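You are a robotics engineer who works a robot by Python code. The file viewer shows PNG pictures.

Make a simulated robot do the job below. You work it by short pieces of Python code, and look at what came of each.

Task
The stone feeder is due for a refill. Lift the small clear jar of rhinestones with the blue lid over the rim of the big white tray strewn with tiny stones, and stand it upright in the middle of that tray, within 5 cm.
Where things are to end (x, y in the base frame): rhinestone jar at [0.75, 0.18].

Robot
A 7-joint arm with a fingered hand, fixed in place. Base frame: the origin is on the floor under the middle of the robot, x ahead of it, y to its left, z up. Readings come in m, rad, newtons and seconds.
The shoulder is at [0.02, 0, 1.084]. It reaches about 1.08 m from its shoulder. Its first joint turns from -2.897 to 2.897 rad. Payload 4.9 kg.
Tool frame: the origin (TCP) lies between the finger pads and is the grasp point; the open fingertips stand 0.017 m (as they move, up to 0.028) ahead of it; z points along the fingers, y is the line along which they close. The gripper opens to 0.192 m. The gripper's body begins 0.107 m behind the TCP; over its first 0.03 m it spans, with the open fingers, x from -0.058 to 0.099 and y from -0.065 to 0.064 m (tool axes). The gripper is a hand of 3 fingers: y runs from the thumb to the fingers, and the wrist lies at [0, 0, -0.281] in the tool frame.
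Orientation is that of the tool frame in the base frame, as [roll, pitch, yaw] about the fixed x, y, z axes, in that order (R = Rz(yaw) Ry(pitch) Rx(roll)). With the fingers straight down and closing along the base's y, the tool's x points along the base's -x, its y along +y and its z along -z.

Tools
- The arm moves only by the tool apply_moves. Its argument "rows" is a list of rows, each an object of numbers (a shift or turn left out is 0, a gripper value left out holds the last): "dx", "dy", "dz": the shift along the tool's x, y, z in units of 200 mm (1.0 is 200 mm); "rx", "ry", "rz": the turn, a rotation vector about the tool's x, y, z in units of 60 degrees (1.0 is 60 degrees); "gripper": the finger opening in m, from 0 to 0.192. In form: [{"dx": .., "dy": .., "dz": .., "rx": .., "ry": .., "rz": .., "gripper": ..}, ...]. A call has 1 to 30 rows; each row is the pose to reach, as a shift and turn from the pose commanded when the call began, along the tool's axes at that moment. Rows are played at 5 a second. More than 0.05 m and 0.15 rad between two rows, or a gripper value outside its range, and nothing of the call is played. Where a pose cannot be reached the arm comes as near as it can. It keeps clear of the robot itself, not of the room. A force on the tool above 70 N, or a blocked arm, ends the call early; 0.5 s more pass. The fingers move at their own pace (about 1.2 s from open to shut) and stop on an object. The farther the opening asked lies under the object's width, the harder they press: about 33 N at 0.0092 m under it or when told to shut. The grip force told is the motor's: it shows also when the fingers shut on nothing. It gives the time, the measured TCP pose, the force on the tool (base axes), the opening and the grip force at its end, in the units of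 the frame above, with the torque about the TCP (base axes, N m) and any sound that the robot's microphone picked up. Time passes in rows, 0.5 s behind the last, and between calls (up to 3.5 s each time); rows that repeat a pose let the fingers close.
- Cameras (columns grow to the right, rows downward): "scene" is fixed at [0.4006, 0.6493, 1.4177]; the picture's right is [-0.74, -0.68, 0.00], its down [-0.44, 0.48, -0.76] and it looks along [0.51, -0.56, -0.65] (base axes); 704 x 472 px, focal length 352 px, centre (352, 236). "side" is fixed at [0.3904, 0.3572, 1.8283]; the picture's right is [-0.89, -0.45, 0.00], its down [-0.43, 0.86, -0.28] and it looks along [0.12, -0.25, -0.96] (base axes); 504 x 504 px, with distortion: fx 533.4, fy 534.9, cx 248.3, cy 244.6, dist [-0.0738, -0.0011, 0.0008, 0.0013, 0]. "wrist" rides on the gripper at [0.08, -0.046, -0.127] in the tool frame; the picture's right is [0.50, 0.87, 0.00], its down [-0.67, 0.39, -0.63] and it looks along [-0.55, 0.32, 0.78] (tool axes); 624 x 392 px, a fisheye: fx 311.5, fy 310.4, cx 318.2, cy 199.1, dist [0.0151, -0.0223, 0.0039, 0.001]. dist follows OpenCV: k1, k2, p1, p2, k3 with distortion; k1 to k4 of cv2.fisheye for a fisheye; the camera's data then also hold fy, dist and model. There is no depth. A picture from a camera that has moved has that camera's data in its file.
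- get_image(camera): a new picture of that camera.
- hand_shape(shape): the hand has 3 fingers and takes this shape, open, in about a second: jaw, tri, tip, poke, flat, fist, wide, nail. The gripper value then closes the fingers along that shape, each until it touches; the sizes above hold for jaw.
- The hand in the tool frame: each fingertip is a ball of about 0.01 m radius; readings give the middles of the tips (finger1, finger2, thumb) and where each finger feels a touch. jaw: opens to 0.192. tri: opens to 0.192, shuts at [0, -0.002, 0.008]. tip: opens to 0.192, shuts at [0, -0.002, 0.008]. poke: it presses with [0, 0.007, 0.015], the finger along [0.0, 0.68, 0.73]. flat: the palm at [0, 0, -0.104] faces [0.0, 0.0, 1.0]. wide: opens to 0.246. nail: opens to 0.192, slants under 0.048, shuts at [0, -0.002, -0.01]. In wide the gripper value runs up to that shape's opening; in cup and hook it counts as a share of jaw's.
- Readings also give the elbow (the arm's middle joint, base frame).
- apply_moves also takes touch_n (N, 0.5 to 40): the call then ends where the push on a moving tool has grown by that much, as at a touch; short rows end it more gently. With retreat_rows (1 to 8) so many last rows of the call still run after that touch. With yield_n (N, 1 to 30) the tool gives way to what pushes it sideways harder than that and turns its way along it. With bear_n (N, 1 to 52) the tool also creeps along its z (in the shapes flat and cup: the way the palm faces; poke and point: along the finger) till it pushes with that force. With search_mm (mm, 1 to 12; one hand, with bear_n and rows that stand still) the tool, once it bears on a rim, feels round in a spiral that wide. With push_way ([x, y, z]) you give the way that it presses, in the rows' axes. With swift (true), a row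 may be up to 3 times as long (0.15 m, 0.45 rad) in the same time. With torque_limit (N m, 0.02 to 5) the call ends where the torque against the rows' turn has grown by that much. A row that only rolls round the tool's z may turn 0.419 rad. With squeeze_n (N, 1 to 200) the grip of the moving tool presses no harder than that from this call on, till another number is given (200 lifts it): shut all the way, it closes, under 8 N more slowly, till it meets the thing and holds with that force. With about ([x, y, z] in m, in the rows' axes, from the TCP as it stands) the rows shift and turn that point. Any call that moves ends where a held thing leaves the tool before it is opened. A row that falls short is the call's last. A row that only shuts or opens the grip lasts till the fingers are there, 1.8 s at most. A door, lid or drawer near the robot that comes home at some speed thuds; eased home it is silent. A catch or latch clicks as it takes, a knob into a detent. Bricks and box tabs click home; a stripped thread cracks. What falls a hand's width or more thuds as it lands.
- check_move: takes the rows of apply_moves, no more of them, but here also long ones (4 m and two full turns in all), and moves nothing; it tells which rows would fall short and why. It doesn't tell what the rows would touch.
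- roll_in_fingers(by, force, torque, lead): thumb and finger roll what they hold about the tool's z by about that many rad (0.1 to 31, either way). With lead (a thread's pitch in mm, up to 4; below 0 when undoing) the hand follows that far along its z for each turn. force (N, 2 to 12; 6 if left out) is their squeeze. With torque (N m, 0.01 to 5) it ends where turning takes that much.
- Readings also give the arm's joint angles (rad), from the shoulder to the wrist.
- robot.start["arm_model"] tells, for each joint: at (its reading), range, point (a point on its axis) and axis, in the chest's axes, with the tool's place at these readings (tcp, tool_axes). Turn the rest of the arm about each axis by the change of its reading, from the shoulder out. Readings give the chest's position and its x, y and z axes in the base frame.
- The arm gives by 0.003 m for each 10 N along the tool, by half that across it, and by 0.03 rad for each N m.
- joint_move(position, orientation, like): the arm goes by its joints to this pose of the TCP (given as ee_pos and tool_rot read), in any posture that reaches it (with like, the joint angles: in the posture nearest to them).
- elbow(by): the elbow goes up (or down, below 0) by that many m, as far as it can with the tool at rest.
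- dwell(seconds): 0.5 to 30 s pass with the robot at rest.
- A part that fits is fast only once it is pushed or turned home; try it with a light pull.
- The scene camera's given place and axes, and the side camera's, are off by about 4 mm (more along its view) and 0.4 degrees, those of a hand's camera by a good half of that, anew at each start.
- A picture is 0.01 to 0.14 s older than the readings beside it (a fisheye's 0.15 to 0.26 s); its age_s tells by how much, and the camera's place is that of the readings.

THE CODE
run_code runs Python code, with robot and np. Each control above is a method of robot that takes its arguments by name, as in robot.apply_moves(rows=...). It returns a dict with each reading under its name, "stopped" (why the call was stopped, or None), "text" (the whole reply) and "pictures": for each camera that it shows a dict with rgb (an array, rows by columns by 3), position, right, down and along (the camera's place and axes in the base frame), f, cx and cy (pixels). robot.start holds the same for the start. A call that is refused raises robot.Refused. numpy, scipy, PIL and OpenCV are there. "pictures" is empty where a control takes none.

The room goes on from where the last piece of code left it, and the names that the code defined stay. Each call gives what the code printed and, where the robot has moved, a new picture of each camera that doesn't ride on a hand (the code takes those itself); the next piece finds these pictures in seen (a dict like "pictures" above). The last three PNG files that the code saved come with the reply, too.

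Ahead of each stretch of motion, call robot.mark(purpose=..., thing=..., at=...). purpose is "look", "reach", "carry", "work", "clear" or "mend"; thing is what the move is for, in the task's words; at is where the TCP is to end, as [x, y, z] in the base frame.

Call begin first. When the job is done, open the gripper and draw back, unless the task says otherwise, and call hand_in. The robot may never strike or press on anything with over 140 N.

Request:
begin()

```text
The code runs in /workdir/runs/start0.
clock: 0.0
ee_pos: [0.5738, 0.0874, 1.152]
tool_rot: [-3.141, 0.001, -3.14]
contact_force: [-0.1, -0.5, -0.1]
wrist_torque: [0.03, -0.01, 0.03]
grip_width: 0.1918
finger_force: 0.1
shape: jaw
fingertips: [[0.0914, 0.0529, 0.0076], [-0.0909, 0.0526, 0.0076], [-0.0001, -0.106, 0.0079]]
joint angles: [-0.279, 0.218, 0.103, 1.311, 0.0, 1.51, -1.292]
elbow: [0.1468, 0.0373, 1.4194]
chest position: [-0.0001, -0.0008, 1.0842]
chest axes: [[1.0, -0.0002, -0.0001], [0.0002, 1.0, 0.0], [0.0001, 0.0, 1.0]]
at 0 s; pictures: scene, side
```

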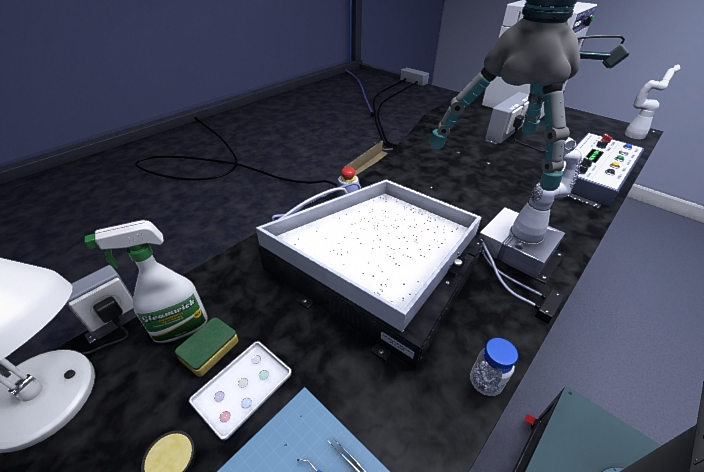

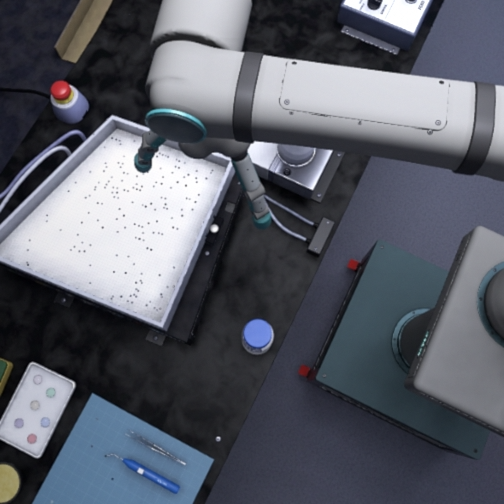

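```python
import numpy as np, cv2
from PIL import Image
s=robot.start
print(s.keys())
for k,v in s.items():
    if k not in('pictures','text'): print(k,v)
for k,p in s['pictures'].items():
    print(k,{a:b for a,b in p.items() if a!='rgb'})
def up(rgb,box,sc,name):
    im=Image.fromarray(rgb).crop(box); im=im.resize((im.width*sc,im.height*sc),Image.BICUBIC); im.save(name)
up(s['pictures']['scene']['rgb'],(450,320,540,410),10,'a.png')
up(s['pictures']['side']['rgb'],(220,300,300,380),10,'b.png')
w=robot.get_image(camera='wrist')
print(w.keys())
print({a:b for a,b in w['pictures']['wrist'].items() if a!='rgb'})
up(w['pictures']['wrist']['rgb'],(0,0,624,392),2,'c.png')
```

```text
dict_keys(['stopped', 'text', 'clock', 'ee_pos', 'tool_rot', 'contact_force', 'wrist_torque', 'grip_width', 'finger_force', 'shape', 'fingertips', 'joint angles', 'elbow', 'chest position', 'chest axes', 'pictures', 'arm_model'])
stopped None
clock 0.0
ee_pos [0.5738, 0.0874, 1.152]
tool_rot [-3.141, 0.001, -3.14]
contact_force [-0.1, -0.5, -0.1]
wrist_torque [0.03, -0.01, 0.03]
grip_width 0.1918
finger_force 0.1
shape jaw
fingertips [[0.0914, 0.0529, 0.0076], [-0.0909, 0.0526, 0.0076], [-0.0001, -0.106, 0.0079]]
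joint angles [-0.279, 0.218, 0.103, 1.311, 0.0, 1.51, -1.292]
elbow [0.1468, 0.0373, 1.4194]
chest position [-0.0001, -0.0008, 1.0842]
chest axes [[1.0, -0.0002, -0.0001], [0.0002, 1.0, 0.0], [0.0001, 0.0, 1.0]]
arm_model {'at': [-0.2796, 0.21747, 0.1035, 1.31109, 0.0, 1.50954, -1.29085], 'range': [[-2.86234, 2.86234], [-1.46608, 2.05949], [-0.45379, 1.65806], [0.03491, 2.56563], [-2.86234, 2.86234], [-2.00713, 2.00713], [-3.00197, 3.00197]], 'point': [[0.0199, 0.0, -0.1732], [0.0199, -0.0001, 0.0002], [0.0574, 0.0107, 0.1768], [0.1484, 0.0368, 0.336], [0.28, 0.0746, 0.3673], [0.5737, 0.088, 0.3498], [0.5737, 0.088, 0.2798]], 'axis': [[0.0001, 0.0, -1.0], [-0.276, 0.9611, 0.0], [-0.276, 0.9611, 0.0], [-0.276, 0.9611, 0.0], [0.9593, 0.2755, -0.0612], [-0.276, 0.9611, 0.0], [0.0001, 0.0, -1.0]], 'slides': [False, False, False, False, False, False, False], 'tcp': [0.5737, 0.088, 0.0686], 'tool_axes': [[-1.0, 0.0002, -0.0001], [0.0002, 1.0, 0.0], [0.0001, 0.0, -1.0]]}
scene {'position': array([0.4006, 0.6493, 1.4177]), 'right': array([-0.7364, -0.6765,  0.    ]), 'down': array([-0.4422,  0.4814, -0.7567]), 'along': array([ 0.5119, -0.5573, -0.6537]), 'f': 352.3, 'cx': 352.0, 'cy': 236.0, 'age_s': 0.118}
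wrist {'position': array([0.4947, 0.0433, 1.2788]), 'right': array([-0.4985,  0.8668, -0.0011]), 'down': array([0.6724, 0.3874, 0.6306]), 'along': array([ 0.5471,  0.3137, -0.7761]), 'f': 311.5, 'cx': 318.2, 'cy': 199.1, 'fy': 310.4, 'dist': array([ 0.0151, -0.0223,  0.0039,  0.001 ]), 'model': 'fisheye', 'age_s': 0.181}
side {'position': array([0.3904, 0.3572, 1.8283]), 'right': array([-0.8945, -0.4472,  0.    ]), 'down': array([-0.4297,  0.8595, -0.2768]), 'along': array([ 0.1238, -0.2476, -0.9609]), 'f': 533.4, 'cx': 248.3, 'cy': 244.6, 'fy': 534.9, 'dist': array([-0.0738, -0.0011,  0.0008,  0.0013,  0.    ]), 'model': 'radial', 'age_s': 0.072}
dict_keys(['stopped', 'text', 'taken', 'pictures'])
{'position': array([0.4947, 0.0433, 1.2788]), 'right': array([-0.4985,  0.8668, -0.0011]), 'down': array([0.6724, 0.3874, 0.6306]), 'along': array([ 0.5471,  0.3137, -0.7761]), 'f': 311.5, 'cx': 318.2, 'cy': 199.1, 'fy': 310.4, 'dist': array([ 0.0151, -0.0223,  0.0039,  0.001 ]), 'model': 'fisheye', 'age_s': 0.181}
at 0 s; pictures: a.png, b.png, c.png
```

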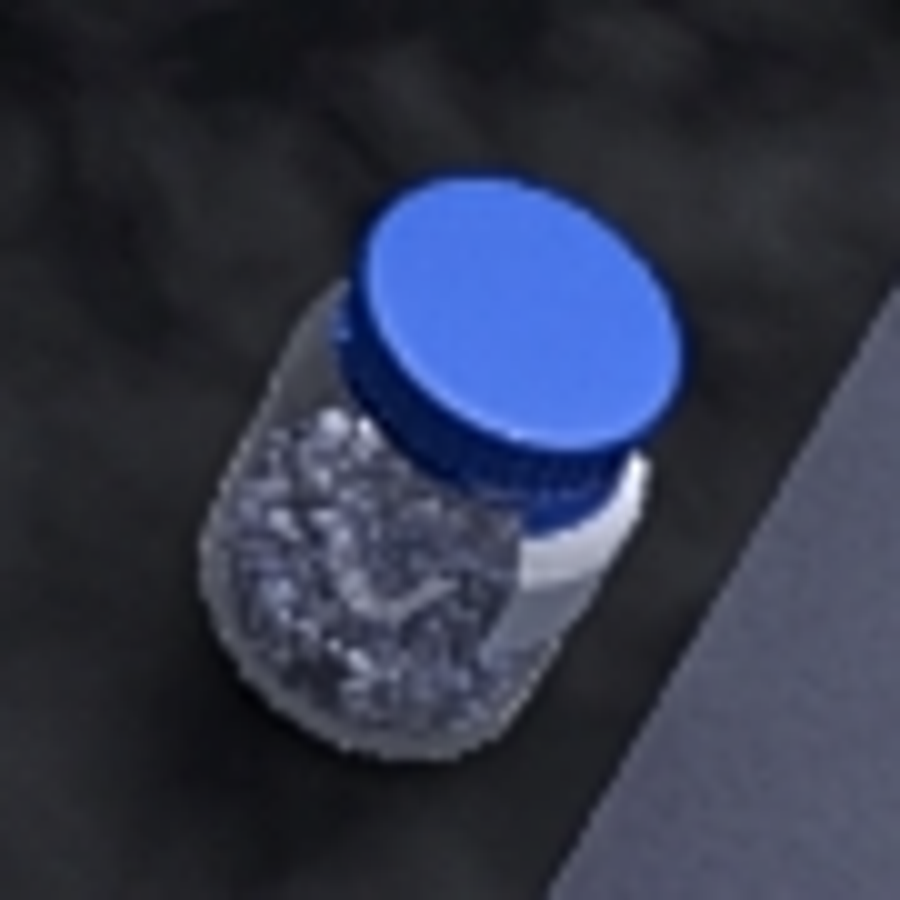

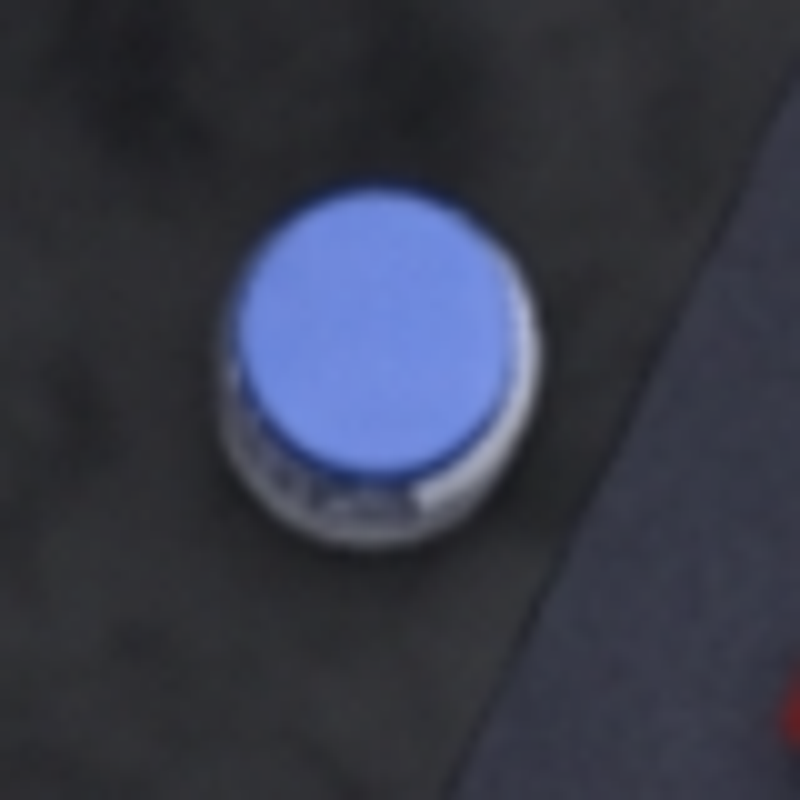

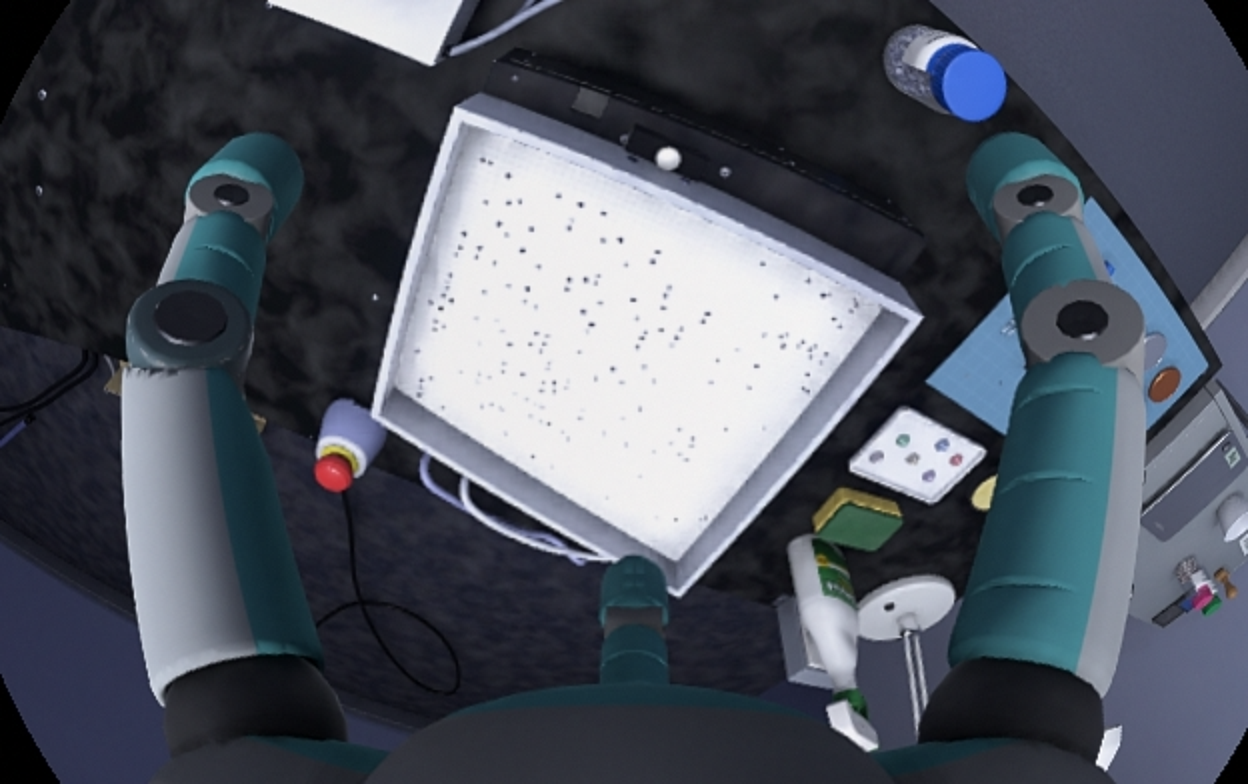

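```python
P={'scene':s['pictures']['scene'],'side':s['pictures']['side'],'wrist':w['pictures']['wrist']}
def Kof(p): return np.array([[p['f'],0,p['cx']],[0,p.get('fy',p['f']),p['cy']],[0,0,1.]])
def Rof(p): return np.array([p['right'],p['down'],p['along']])
def ray(p,uv):
    uv=np.array(uv,float).reshape(1,1,2); K=Kof(p)
    if p.get('model')=='fisheye': n=cv2.fisheye.undistortPoints(uv,K,np.array(p['dist'],float))[0,0]
    elif 'dist' in p: n=cv2.undistortPoints(uv,K,np.array(p['dist'],float))[0,0]
    else: n=(uv[0,0]-[p['cx'],p['cy']])/p['f']
    d=Rof(p).T@np.array([n[0],n[1],1]); return np.array(p['position']),d/np.linalg.norm(d)
def proj(p,X):
    X=np.array(X,float).reshape(-1,3); c=(X-p['position'])@Rof(p).T; K=Kof(p)
    if p.get('model')=='fisheye': return cv2.fisheye.projectPoints(c.reshape(-1,1,3),np.zeros(3),np.zeros(3),K,np.array(p['dist'],float))[0].reshape(-1,2)
    return cv2.projectPoints(c,np.zeros(3),np.zeros(3),K,np.array(p.get('dist',np.zeros(5)),float))[0].reshape(-1,2)
def tri(obs):
    A=np.zeros((3,3));b=np.zeros(3);rs=[]
    for p,uv in obs:
        o,d=ray(p,uv);M=np.eye(3)-np.outer(d,d);A+=M;b+=M@o;rs.append((o,M))
    X=np.linalg.solve(A,b); return X,[round(float(np.linalg.norm(M@(X-o))),4) for o,M in rs]
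def onz(p,uv,z):
    o,d=ray(p,uv); return o+d*(z-o[2])/d[2]
print('lid',tri([(P['scene'],(450+52.3-.5,320+31.2-.5)),(P['side'],(220+37.4-.5,300+32.9-.5)),(P['wrist'],(974/2-.5,85/2-.5))]))
print('lid',tri([(P['scene'],(450+52.3-.5,320+31.2-.5)),(P['side'],(220+37.4-.5,300+32.9-.5))]))
up(P['scene']['rgb'],(240,160,500,380),5,'a.png')
up(P['side']['rgb'],(0,100,260,360),5,'b.png')
up(P['wrist']['rgb'],(420,0,520,80),10,'c.png')
```

```text
lid (array([0.42910826, 0.2530712 , 0.90003916]), [0.003, 0.003, 0.0003])
lid (array([0.42919195, 0.25245425, 0.89873135]), [0.003, 0.003])
at 0 s; pictures: a.png, b.png, c.png
```

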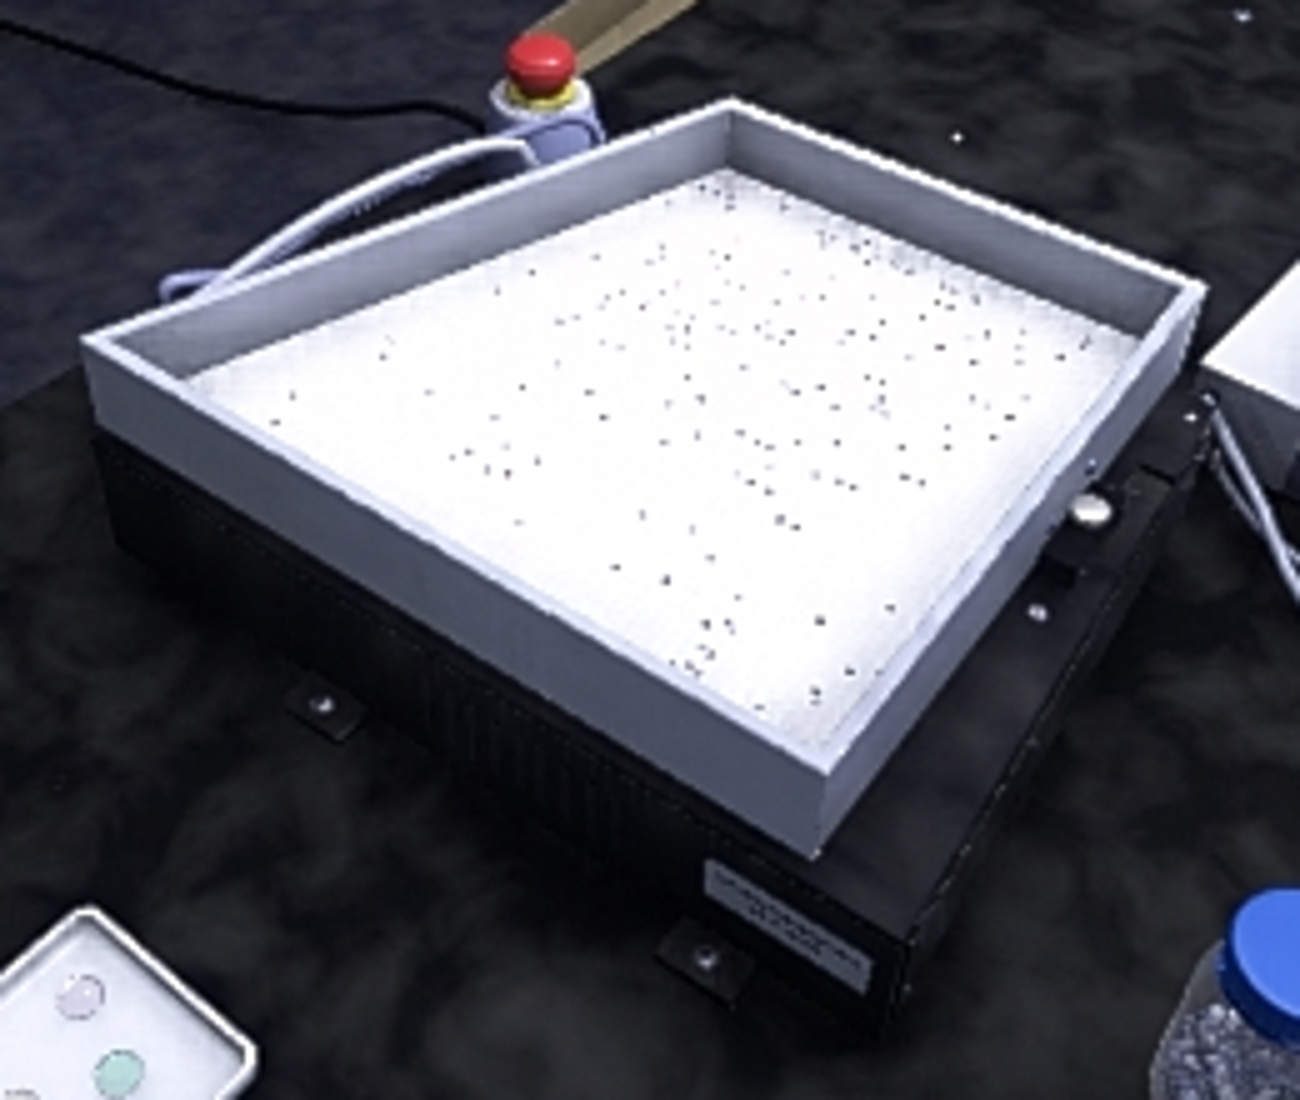

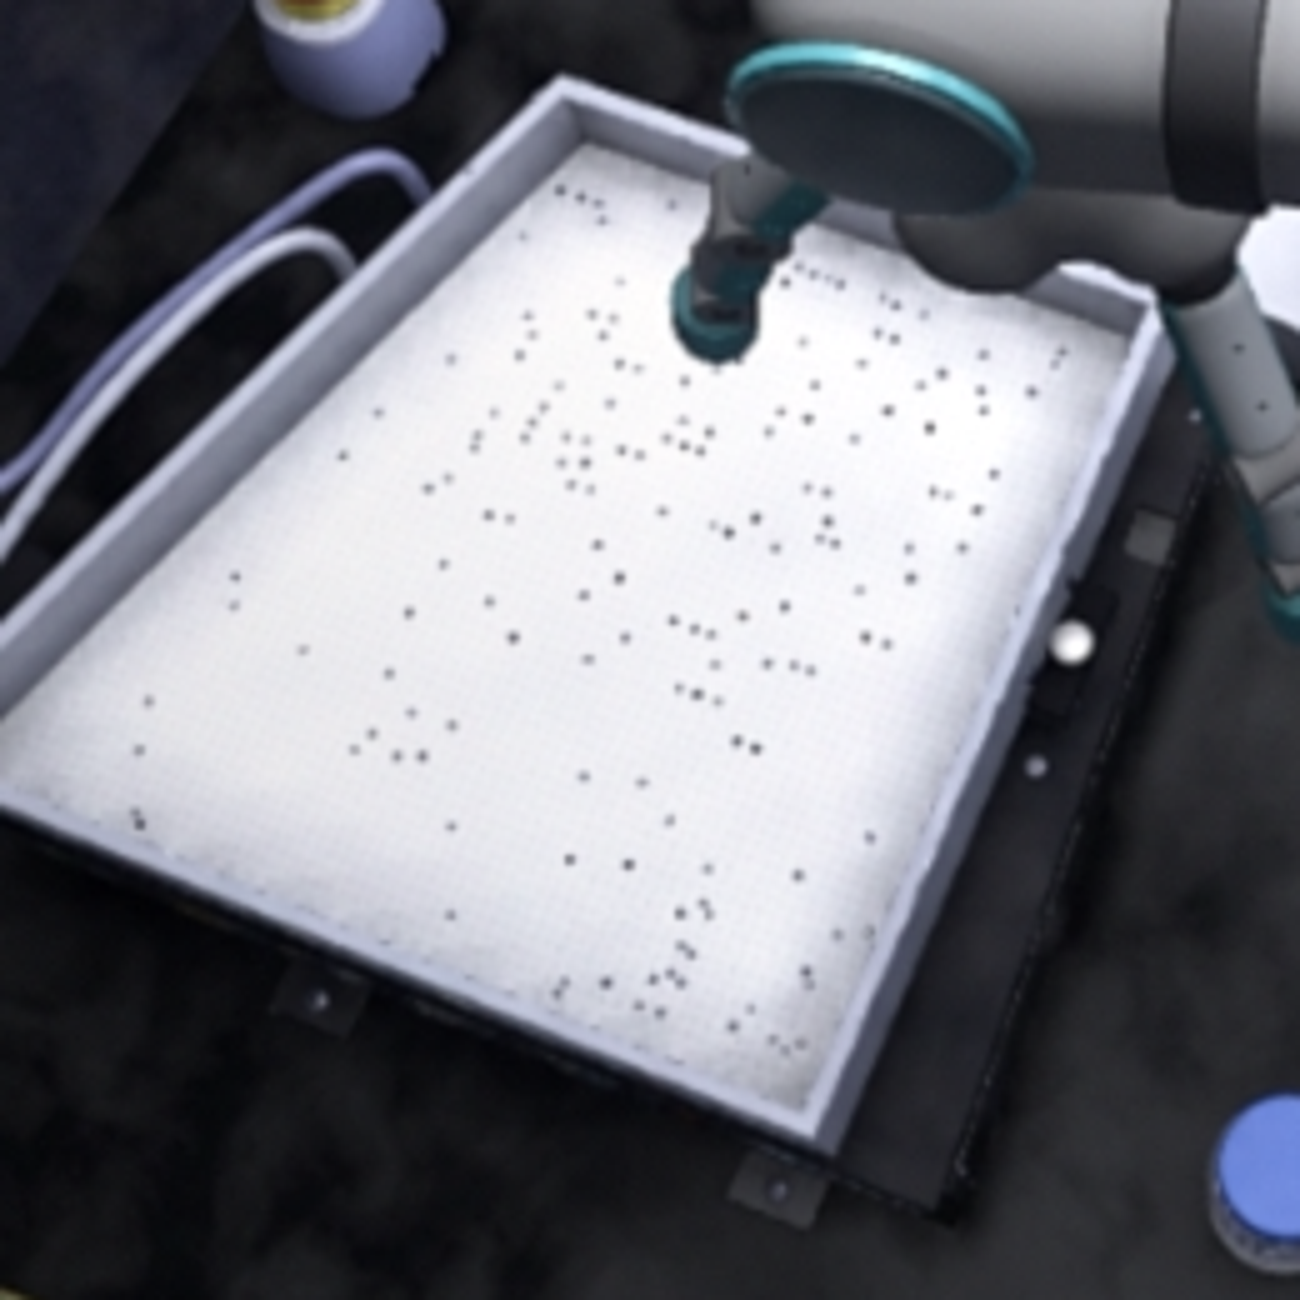

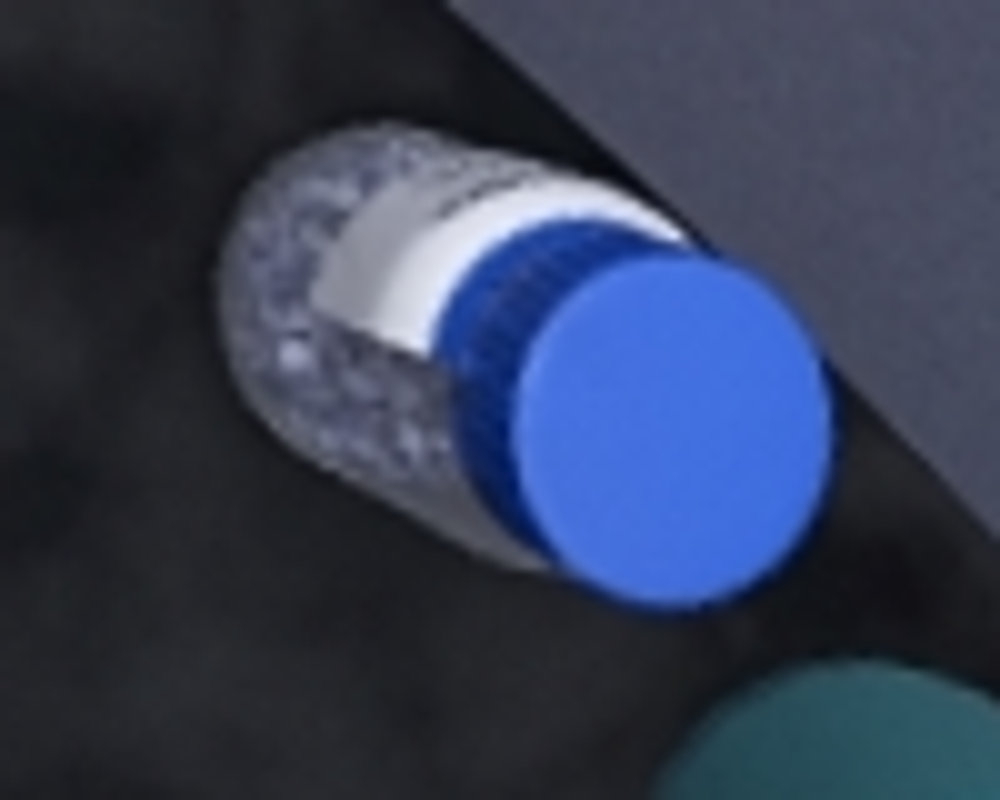

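```python
sc=lambda x,y:(P['scene'],(240+x/5-.5,160+y/5-.5))
sd=lambda x,y:(P['side'],(x/5-.5,100+y/5-.5))
wr=lambda x,y:(P['wrist'],(x/2-.5,y/2-.5))
pts={
'rim near-left':[sc(826,774),sd(818,1143),wr(923,318)],
'rim far-right':[sc(731,96),sd(561,73),wr(371,415)],
'rim near-right':[sc(1208,287),wr(456,107)],
'rim far-left':[sc(80,339),wr(678,598)],
'floor far-right':[sc(729,168),sd(585,141),wr(395,386)],
'stone a':[sc(796,526),sd(755,748),wr(708,314)],
'stone b':[sc(820,621),sd(798,875),wr(776,297)],
'stone c':[sc(603,417),sd(513,637)],
'knob':[sc(1090,508),sd(1071,642),wr(668,158)],
'bolt1':[sc(706,958),sd(779,1189)],
'bolt2':[sc(323,704),sd(319,1000)],
'table bolt':[sc(957,137),wr(375,297)],
}
R_={}
for k,o in pts.items():
    X,r=tri(o);R_[k]=X;print(k,X.round(4),r)
print('rim mean',np.mean([R_[k] for k in R_ if k.startswith('rim')],0))
# jar model overlay
def overlay(p,circles,box,scl,name):
    im=Image.fromarray(p['rgb']).crop(box); im=np.array(im.resize((im.width*scl,im.height*scl),Image.BICUBIC))
    for c,r,col in circles:
        t=np.linspace(0,2*np.pi,80);X=np.c_[c[0]+r*np.cos(t),c[1]+r*np.sin(t),np.full(80,c[2])]
        uv=(proj(p,X)+.5-box[:2])*scl
        cv2.polylines(im,[uv.round().astype(np.int32)],True,col,1,cv2.LINE_AA)
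    Image.fromarray(im).save(name)
for nm,uv,box,fn in [('scene',(501.8,350.7),(450,320,540,410),'a.png'),('side',(256.9,332.4),(220,300,300,380),'b.png'),('wrist',(486.8,42.4),(420,0,520,80),'c.png')]:
    c=onz(P[nm],uv,0.9);print(nm,c)
    overlay(P[nm],[(c,.025,(255,0,0)),(c-[0,0,.016],.025,(255,0,0)),(c-[0,0,.03],.03,(0,255,0)),(c-[0,0,.08],.03,(255,255,0))],box,10,fn)
```

```text
rim near-left [0.5759 0.3212 0.9293] [0.0049, 0.0064, 0.0016]
rim far-right [0.8596 0.0122 0.9326] [0.0079, 0.0055, 0.0026]
rim near-right [ 0.6092 -0.01    0.9312] [0.0024, 0.0024]
rim far-left [0.955  0.3548 0.928 ] [0.0029, 0.0029]
floor far-right [0.8532 0.02   0.8964] [0.0064, 0.0047, 0.0018]
stone a [0.6719 0.2042 0.8936] [0.0053, 0.0051, 0.0006]
stone b [0.6346 0.2387 0.8927] [0.0049, 0.0048, 0.0003]
stone c [0.7728 0.2098 0.8974] [0.0059, 0.0059]
knob [0.5858 0.1175 0.8986] [0.0052, 0.0046, 0.0008]
bolt1 [0.6044 0.3387 0.8047] [0.0053, 0.0053]
bolt2 [0.8001 0.3586 0.8122] [0.0065, 0.0065]
table bolt [ 0.7447 -0.0116  0.9478] [0.0049, 0.0049]
rim mean [0.74992022 0.16953881 0.93028521]
scene [0.43212533 0.25344802 0.9       ]
side [0.4261348  0.25250582 0.9       ]
wrist [0.42915612 0.25409364 0.9       ]
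at 0 s; pictures: a.png, b.png, c.png
```

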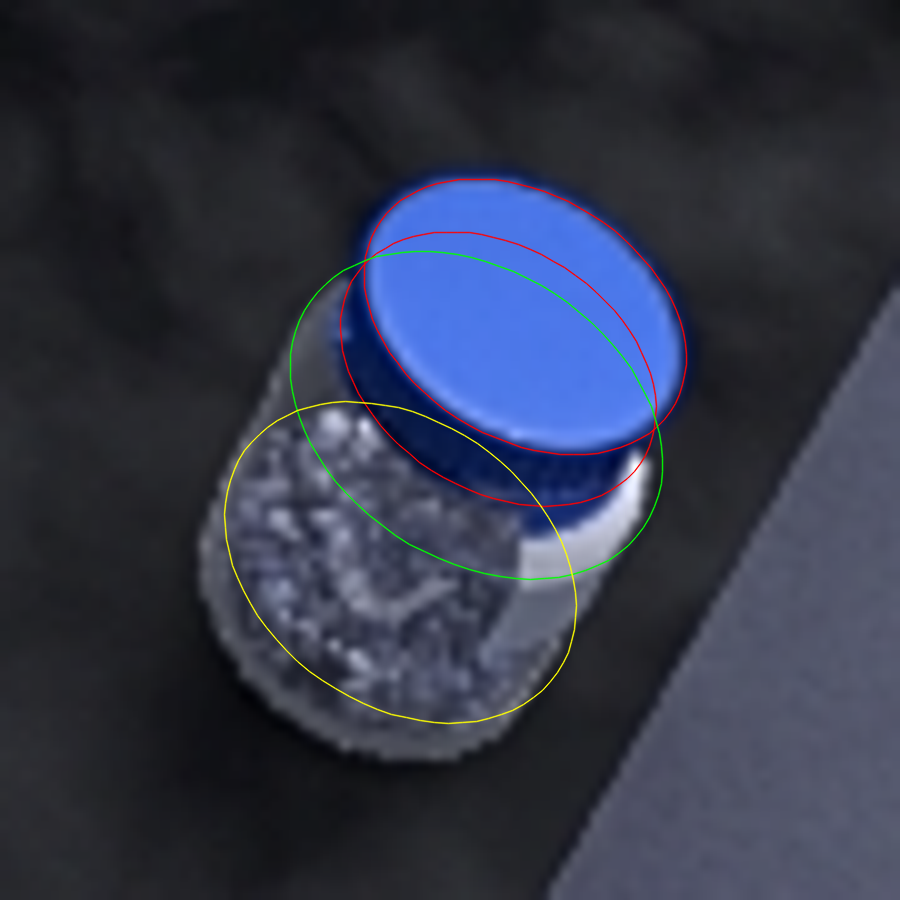

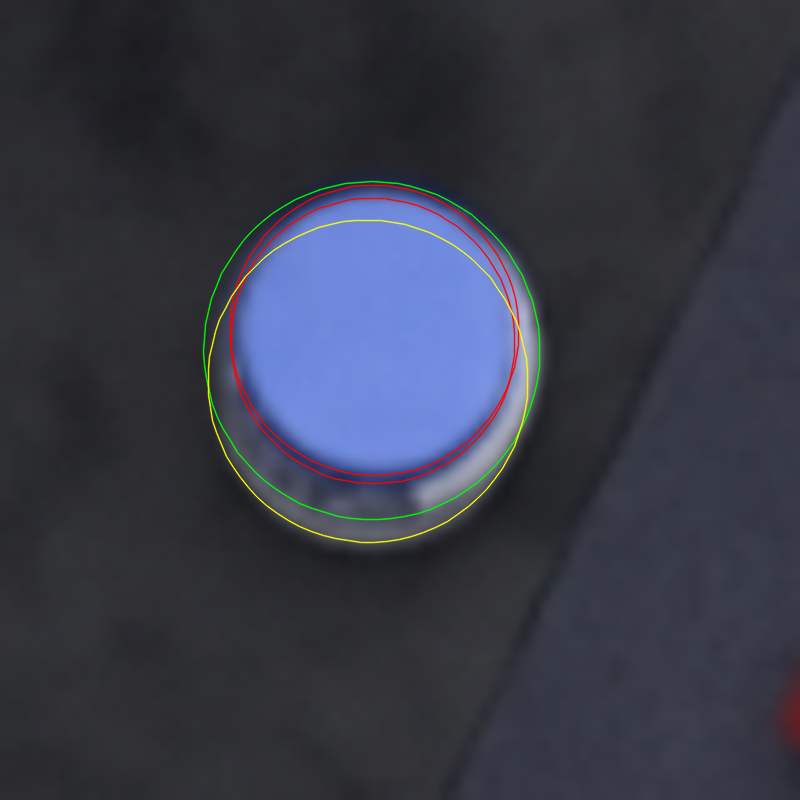

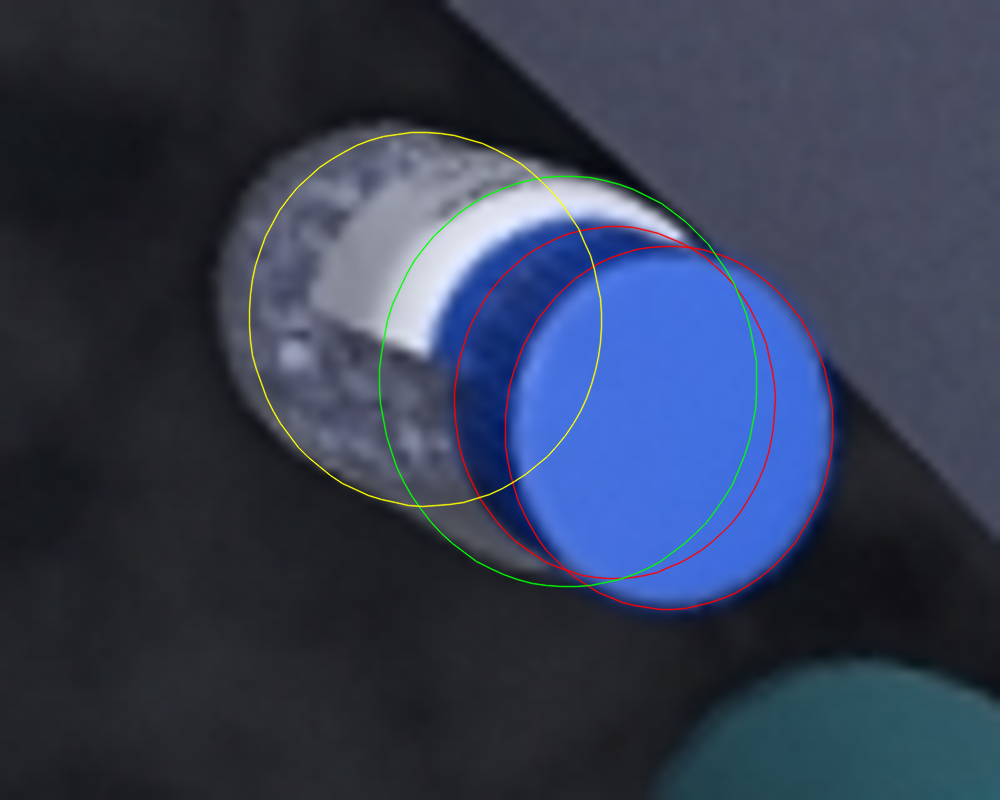

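```python
from scipy.spatial.transform import Rotation as Rot
Rdown=np.diag([-1.,1,-1])
cur=dict(p=np.array(s['ee_pos']),R=Rot.from_euler('xyz',s['tool_rot']).as_matrix())
def mkrows(ps,gs=None,R=None):
    rows=[]
    for i,p in enumerate(ps):
        d=cur['R'].T@(np.array(p)-cur['p'])/0.2
        r=dict(dx=float(d[0]),dy=float(d[1]),dz=float(d[2]))
        if R is not None:
            v=Rot.from_matrix(cur['R'].T@R).as_rotvec()/(np.pi/3)*(i+1)/len(ps)
            r.update(rx=float(v[0]),ry=float(v[1]),rz=float(v[2]))
        if gs is not None: r['gripper']=float(gs[i])
        rows.append(r)
    return rows
def bez(ctrl,n,ease=True):
    ctrl=np.array(ctrl,float);t=np.linspace(0,1,400)
    from math import comb
    k=len(ctrl)-1
    C=sum(comb(k,i)*((1-t)**(k-i)*t**i)[:,None]*ctrl[i] for i in range(k+1))
    L=np.r_[0,np.cumsum(np.linalg.norm(np.diff(C,axis=0),axis=1))]
    u=np.arange(1,n+1)/n
    if ease: u=0.5-0.5*np.cos(np.pi*u)
    return np.c_[[np.interp(u*L[-1],L,C[:,j]) for j in range(3)]].T
def show(r):
    print({k:v for k,v in r.items() if k not in('text','pictures','chest position','chest axes')})
J=np.array([0.429,0.2535])
pre=np.r_[J,0.955]
ps=bez([cur['p'],[0.46,0.22,1.12],[J[0],J[1],1.04],pre],13)
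print(ps.round(3),np.linalg.norm(np.diff(ps,axis=0),axis=1).max())
gs=np.linspace(0.192,0.11,14)[1:]
rows=mkrows(ps,gs)
print(robot.check_move(rows=rows)['text'])
print(robot.check_move(rows=mkrows([pre,np.r_[J,0.856],np.r_[J,1.03],[0.75,0.18,1.03],[0.75,0.18,0.94],[0.75,0.18,1.1]]))['text'])
```

```text
[[0.571 0.091 1.151]
 [0.562 0.101 1.148]
 [0.548 0.118 1.143]
 [0.529 0.139 1.135]
 [0.508 0.164 1.123]
 [0.486 0.189 1.106]
 [0.465 0.213 1.083]
 [0.448 0.232 1.054]
 [0.437 0.244 1.024]
 [0.432 0.251 0.996]
 [0.43  0.253 0.974]
 [0.429 0.253 0.96 ]
 [0.429 0.254 0.955]] 0.03916612429782139
every row is in reach
fingertips at the last pose, as now bent (base frame): [[0.338, 0.307, 0.947], [0.52, 0.307, 0.947], [0.429, 0.148, 0.947]]
would fall short: row 6 (row 6: the arm is stretched; short by 0.051 m and 0.0 rad; no clear posture reaches the last pose from here; it does with the tool turned by [0.0, -0.262, 0.0] rad about the base axes)
fingertips at the last pose, as now bent (base frame): [[0.659, 0.233, 1.092], [0.841, 0.233, 1.092], [0.75, 0.074, 1.092]]
at 0 s; pictures: scene, side
```

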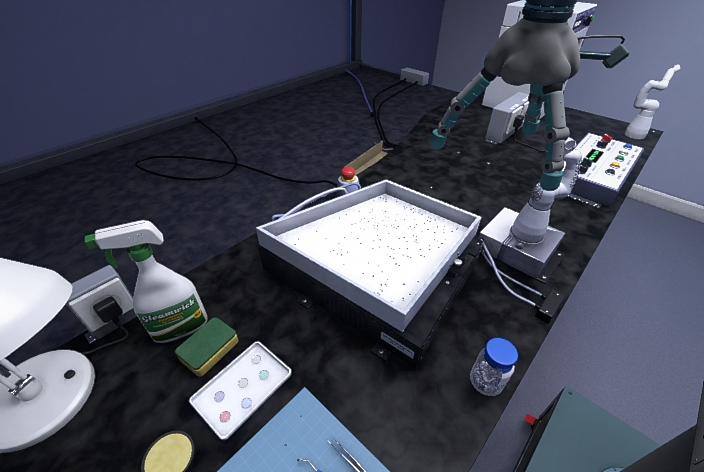

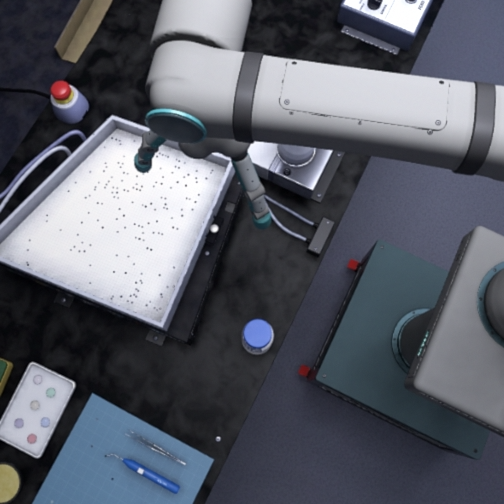

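```python
for z in [0.93,0.95,0.98,1.0,1.02,1.04,1.06]:
    t=robot.check_move(rows=mkrows([pre,np.r_[J,0.856],np.r_[J,1.0],[0.6,0.21,1.02],[0.7,0.19,1.0],[0.75,0.18,0.945],[0.75,0.18,z]]))['text']
    print(z,t.split('\n')[0])
t=robot.check_move(rows=mkrows([pre,[0.6,0.21,1.02],[0.75,0.18,0.945],[0.75,0.18,1.0],[0.745,0.18,1.03],[0.72,0.175,1.07],[0.68,0.17,1.1]]))['text'];print(t)
```

```text
0.93 every row is in reach
0.95 every row is in reach
0.98 every row is in reach
1.0 every row is in reach
1.02 every row is in reach
1.04 every row is in reach
1.06 would fall short: row 7 (row 7: the arm is stretched; short by 0.009 m and 0.0 rad; no clear posture reaches the last pose from here; it does with the tool turned by [0.192, -0.192, 0.0] rad about the base axes)
every row is in reach
fingertips at the last pose, as now bent (base frame): [[0.589, 0.224, 1.092], [0.771, 0.223, 1.092], [0.68, 0.065, 1.092]]
at 0 s; pictures: scene, side
```

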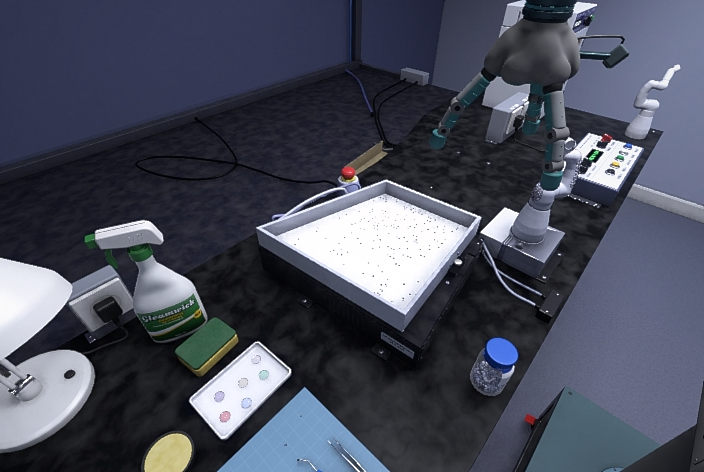

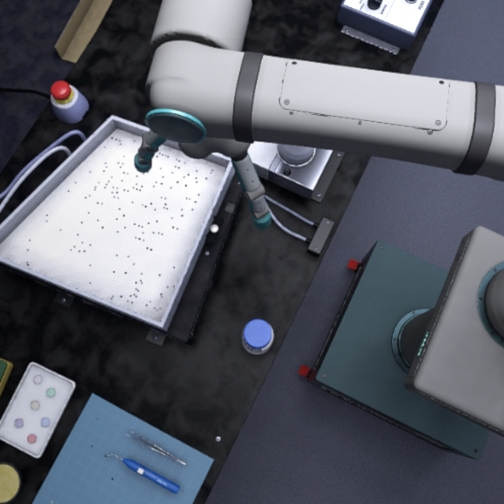

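```python
robot.mark(purpose='reach',thing='rhinestone jar',at=[float(J[0]),float(J[1]),0.856])
r=robot.apply_moves(rows=rows);show(r)
cur['p']=pre.copy()
w2=robot.get_image(camera='wrist')['pictures']['wrist']
print({a:b for a,b in w2.items() if a!='rgb'})
c=np.r_[J,0.9]
overlay(w2,[(c,.025,(255,0,0)),(c-[0,0,.03],.029,(0,255,0)),(c-[0,0,.095],.029,(255,255,0))],(0,0,624,392),2,'c.png')
```

```text
{'stopped': None, 'clock': 3.1, 'ee_pos': [0.4283, 0.2543, 0.9547], 'tool_rot': [-3.141, 0.001, -3.14], 'contact_force': [0.2, 0.4, -0.1], 'wrist_torque': [0.02, -0.02, 0.02], 'grip_width': 0.1067, 'finger_force': 0.1, 'shape': 'jaw', 'fingertips': [[0.0519, 0.031, 0.0074], [-0.0526, 0.0313, 0.0078], [-0.0004, -0.0653, 0.0081]], 'joint angles': [-0.698, -0.002, 0.34, 1.78, 0.0, 1.023, -0.871], 'elbow': [0.093, 0.063, 1.4218], "joints allow a turn about the tool's z of": [3.84, -2.094]}
{'position': array([0.349 , 0.2096, 1.0824]), 'right': array([-4.996e-01,  8.663e-01, -3.000e-04]), 'down': array([0.6721, 0.3878, 0.6307]), 'along': array([ 0.5466,  0.3149, -0.776 ]), 'f': 311.5, 'cx': 318.2, 'cy': 199.1, 'fy': 310.4, 'dist': array([ 0.0151, -0.0223,  0.0039,  0.001 ]), 'model': 'fisheye', 'age_s': 0.17}
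at 3 s; pictures: scene, side, c.png
```

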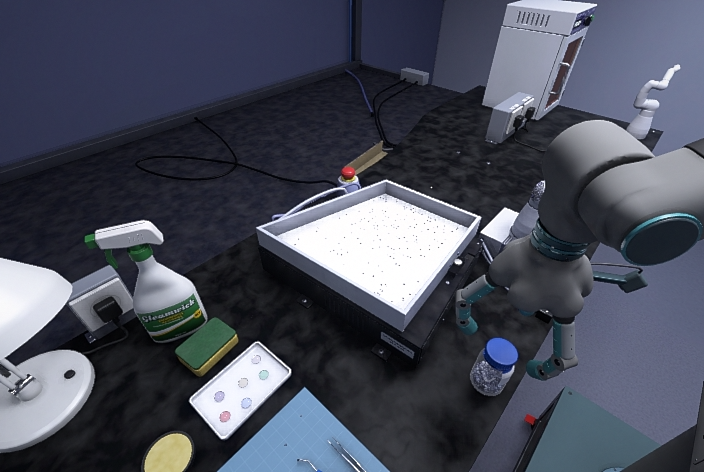

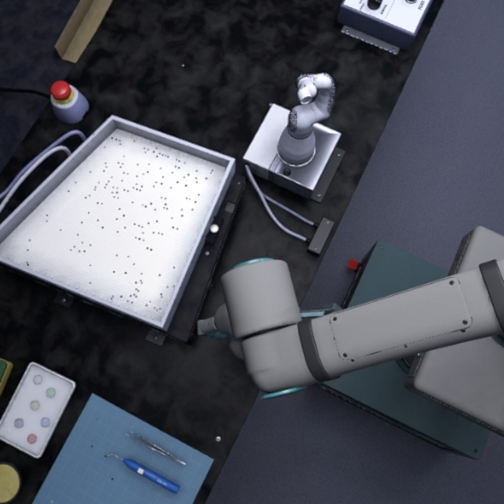

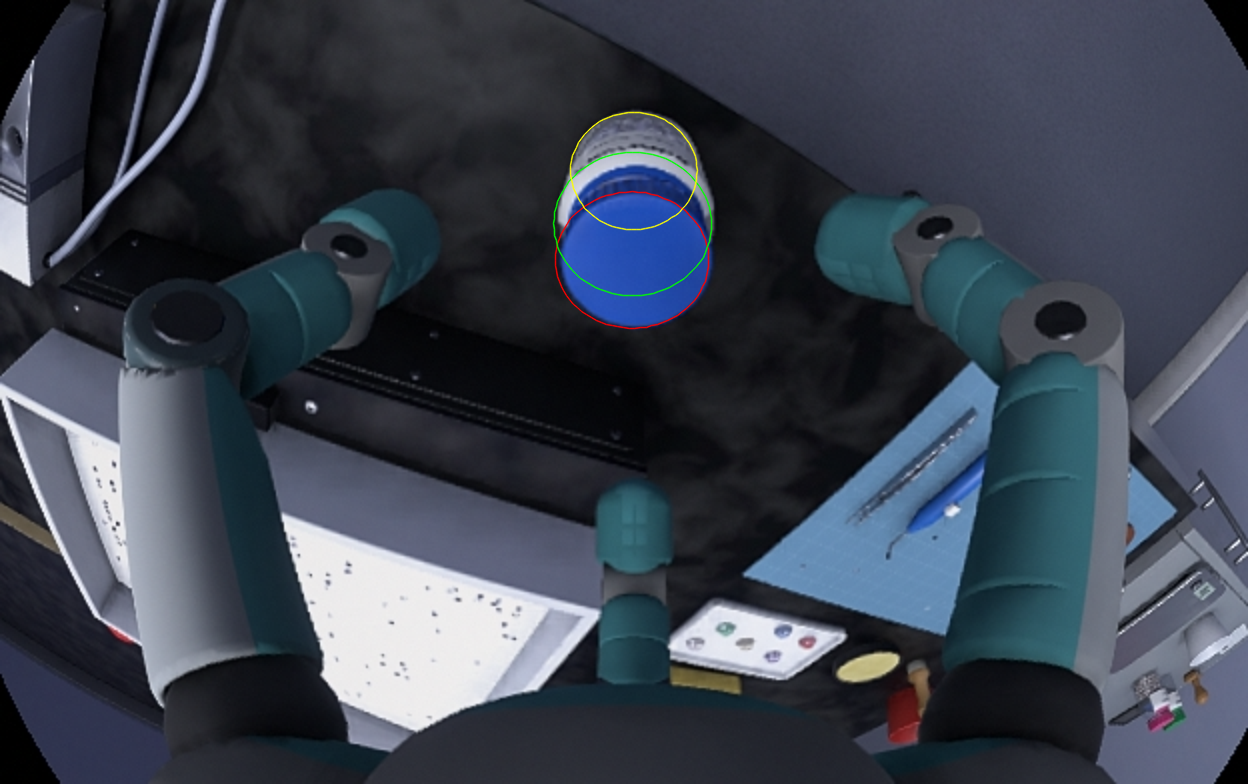

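```python
w2o=lambda x,y:(w2,(x/2-.5,y/2-.5))
print('lid',tri([w2o(634,260),(P['wrist'],(486.8,42.4)),(P['scene'],(501.8,350.7)),(P['side'],(256.9,332.4))]))
print('lid wrist only',tri([w2o(634,260),(P['wrist'],(486.8,42.4))]))
print('base corner top',tri([sc(908,940),sd(945,1215),wr(922,238)]))
print('base corner top 2',tri([w2o(133,231),wr(516,48)]))
print('rim corner',tri([w2o(598,612),wr(923,318)]))
print('mat corner',tri([w2o(743,575),wr(926,383)]))
print('bolt',tri([w2o(311,407),wr(725,172)]))
print('knuckle', tri([(seen['side'],(200,326)),(seen['scene'],(459,294))]))
up(seen['scene']['rgb'],(380,220,660,420),4,'a.png')
```

```text
lid (array([0.42880286, 0.25341734, 0.89994236]), [0.0011, 0.0007, 0.0033, 0.0028])
lid wrist only (array([0.42865381, 0.2544952 , 0.89825329]), [0.0006, 0.0006])
base corner top (array([0.53636361, 0.31881177, 0.86710631]), [0.0043, 0.0076, 0.0034])
base corner top 2 (array([ 0.58709254, -0.0076893 ,  0.79840772]), [0.0009, 0.0009])
rim corner (array([0.57744962, 0.32052388, 0.92915542]), [0.0006, 0.0006])
mat corner (array([0.66397569, 0.4881626 , 0.7984531 ]), [0.0004, 0.0004])
bolt (array([0.58039222, 0.16038387, 0.8718479 ]), [0.0002, 0.0002])
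knuckle (array([0.50750829, 0.29640368, 1.01616075]), [0.0042, 0.0042])
at 3 s; pictures: a.png
```

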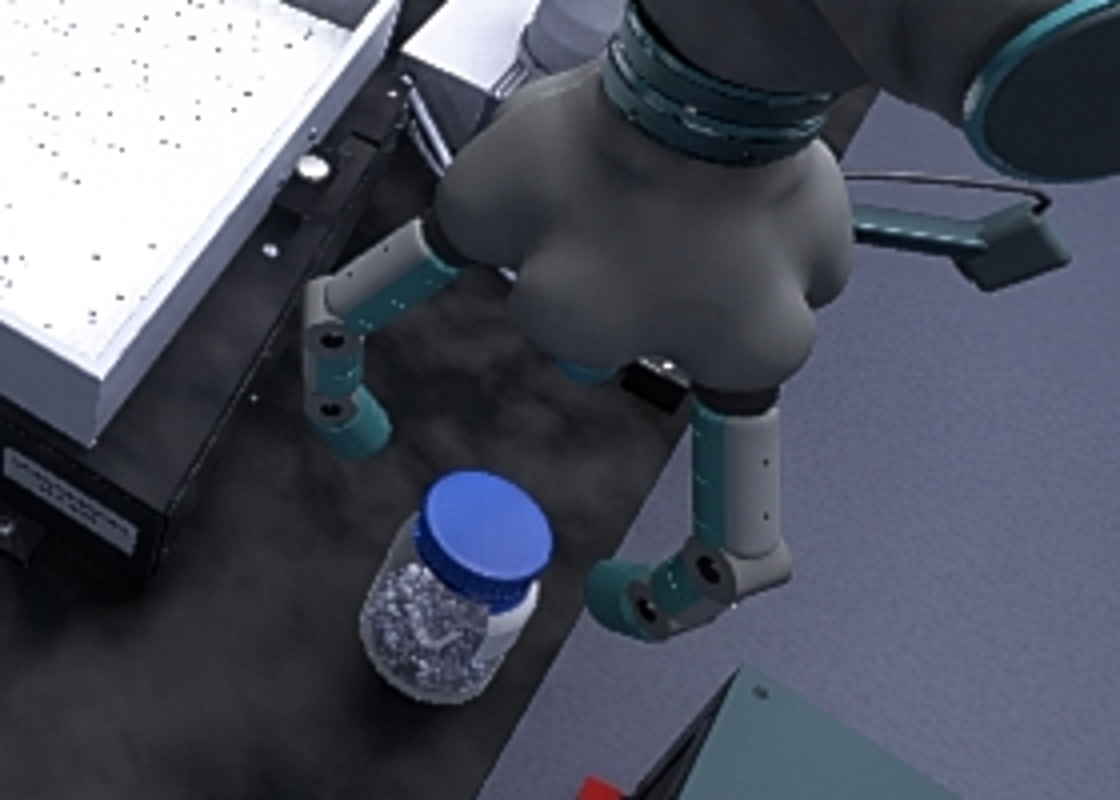

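```python
g=np.array([0.4293,0.254,0.853])
ps=list(bez([cur['p'],g],7))
gs=list(np.linspace(0.107,0.088,7))
r=robot.apply_moves(rows=mkrows(ps,gs));show(r)
cur['p']=g.copy()
if r['stopped'] is None and np.linalg.norm(r['contact_force'])<3:
    r=robot.apply_moves(rows=[dict(gripper=0.0)],squeeze_n=15);show(r);print(r['text'])
w3=robot.get_image(camera='wrist')['pictures']['wrist']
up(w3['rgb'],(0,0,624,392),2,'c.png')
up(robot.get_image(camera='scene')['pictures']['scene']['rgb'],(410,270,610,430),5,'a.png')
```

```text
{'stopped': None, 'clock': 5.0, 'ee_pos': [0.4279, 0.2534, 0.8538], 'tool_rot': [-3.141, 0.001, -3.14], 'contact_force': [-0.6, 0.0, 0.0], 'wrist_torque': [-0.03, 0.02, 0.01], 'grip_width': 0.0791, 'finger_force': 0.1, 'shape': 'jaw', 'fingertips': [[0.0388, 0.0222, 0.006], [-0.0386, 0.022, 0.0063], [-0.0006, -0.0478, 0.0065]], 'joint angles': [-0.7, 0.099, 0.44, 1.799, 0.0, 0.805, -0.871], 'elbow': [0.1305, 0.094, 1.4005], "joints allow a turn about the tool's z of": [3.84, -2.094]}
{'stopped': None, 'clock': 7.2, 'ee_pos': [0.4279, 0.2534, 0.8535], 'tool_rot': [-3.141, 0.001, -3.14], 'contact_force': [-0.4, 0.6, 0.4], 'mean force': [-0.14, -0.14, 0.2], 'wrist_torque': [0.0, 0.01, -0.02], 'grip_width': 0.0528, 'finger_force': 15.2, 'shape': 'jaw', 'fingertips': [[0.0325, 0.0189, 0.007], [-0.03, 0.0176, 0.0068], [0.0003, -0.0336, 0.0073]], 'touch': [[0.0268, 0.0148, 0.0066], [-0.0227, 0.0165, 0.0074], [-0.001, -0.0268, 0.0071]], 'joint angles': [-0.7, 0.099, 0.44, 1.799, 0.0, 0.803, -0.871], 'elbow': [0.1305, 0.094, 1.4005], "joints allow a turn about the tool's z of": [3.84, -2.094]}
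clock: 7.2
ee_pos: [0.4279, 0.2534, 0.8535]
tool_rot: [-3.141, 0.001, -3.14]
contact_force: [-0.4, 0.6, 0.4]
mean force: [-0.14, -0.14, 0.2]
wrist_torque: [0.0, 0.01, -0.02]
grip_width: 0.0528
finger_force: 15.2
shape: jaw
fingertips: [[0.0325, 0.0189, 0.007], [-0.03, 0.0176, 0.0068], [0.0003, -0.0336, 0.0073]]
touch: [[0.0268, 0.0148, 0.0066], [-0.0227, 0.0165, 0.0074], [-0.001, -0.0268, 0.0071]]
joint angles: [-0.7, 0.099, 0.44, 1.799, 0.0, 0.803, -0.871]
elbow: [0.1305, 0.094, 1.4005]
joints allow a turn about the tool's z of: [3.84, -2.094]
chest position: [-0.0001, -0.0008, 1.0842]
chest axes: [[1.0, -0.0002, -0.0001], [0.0002, 1.0, -0.0001], [0.0001, 0.0001, 1.0]]
at 7 s; pictures: scene, side, c.png, a.png
```

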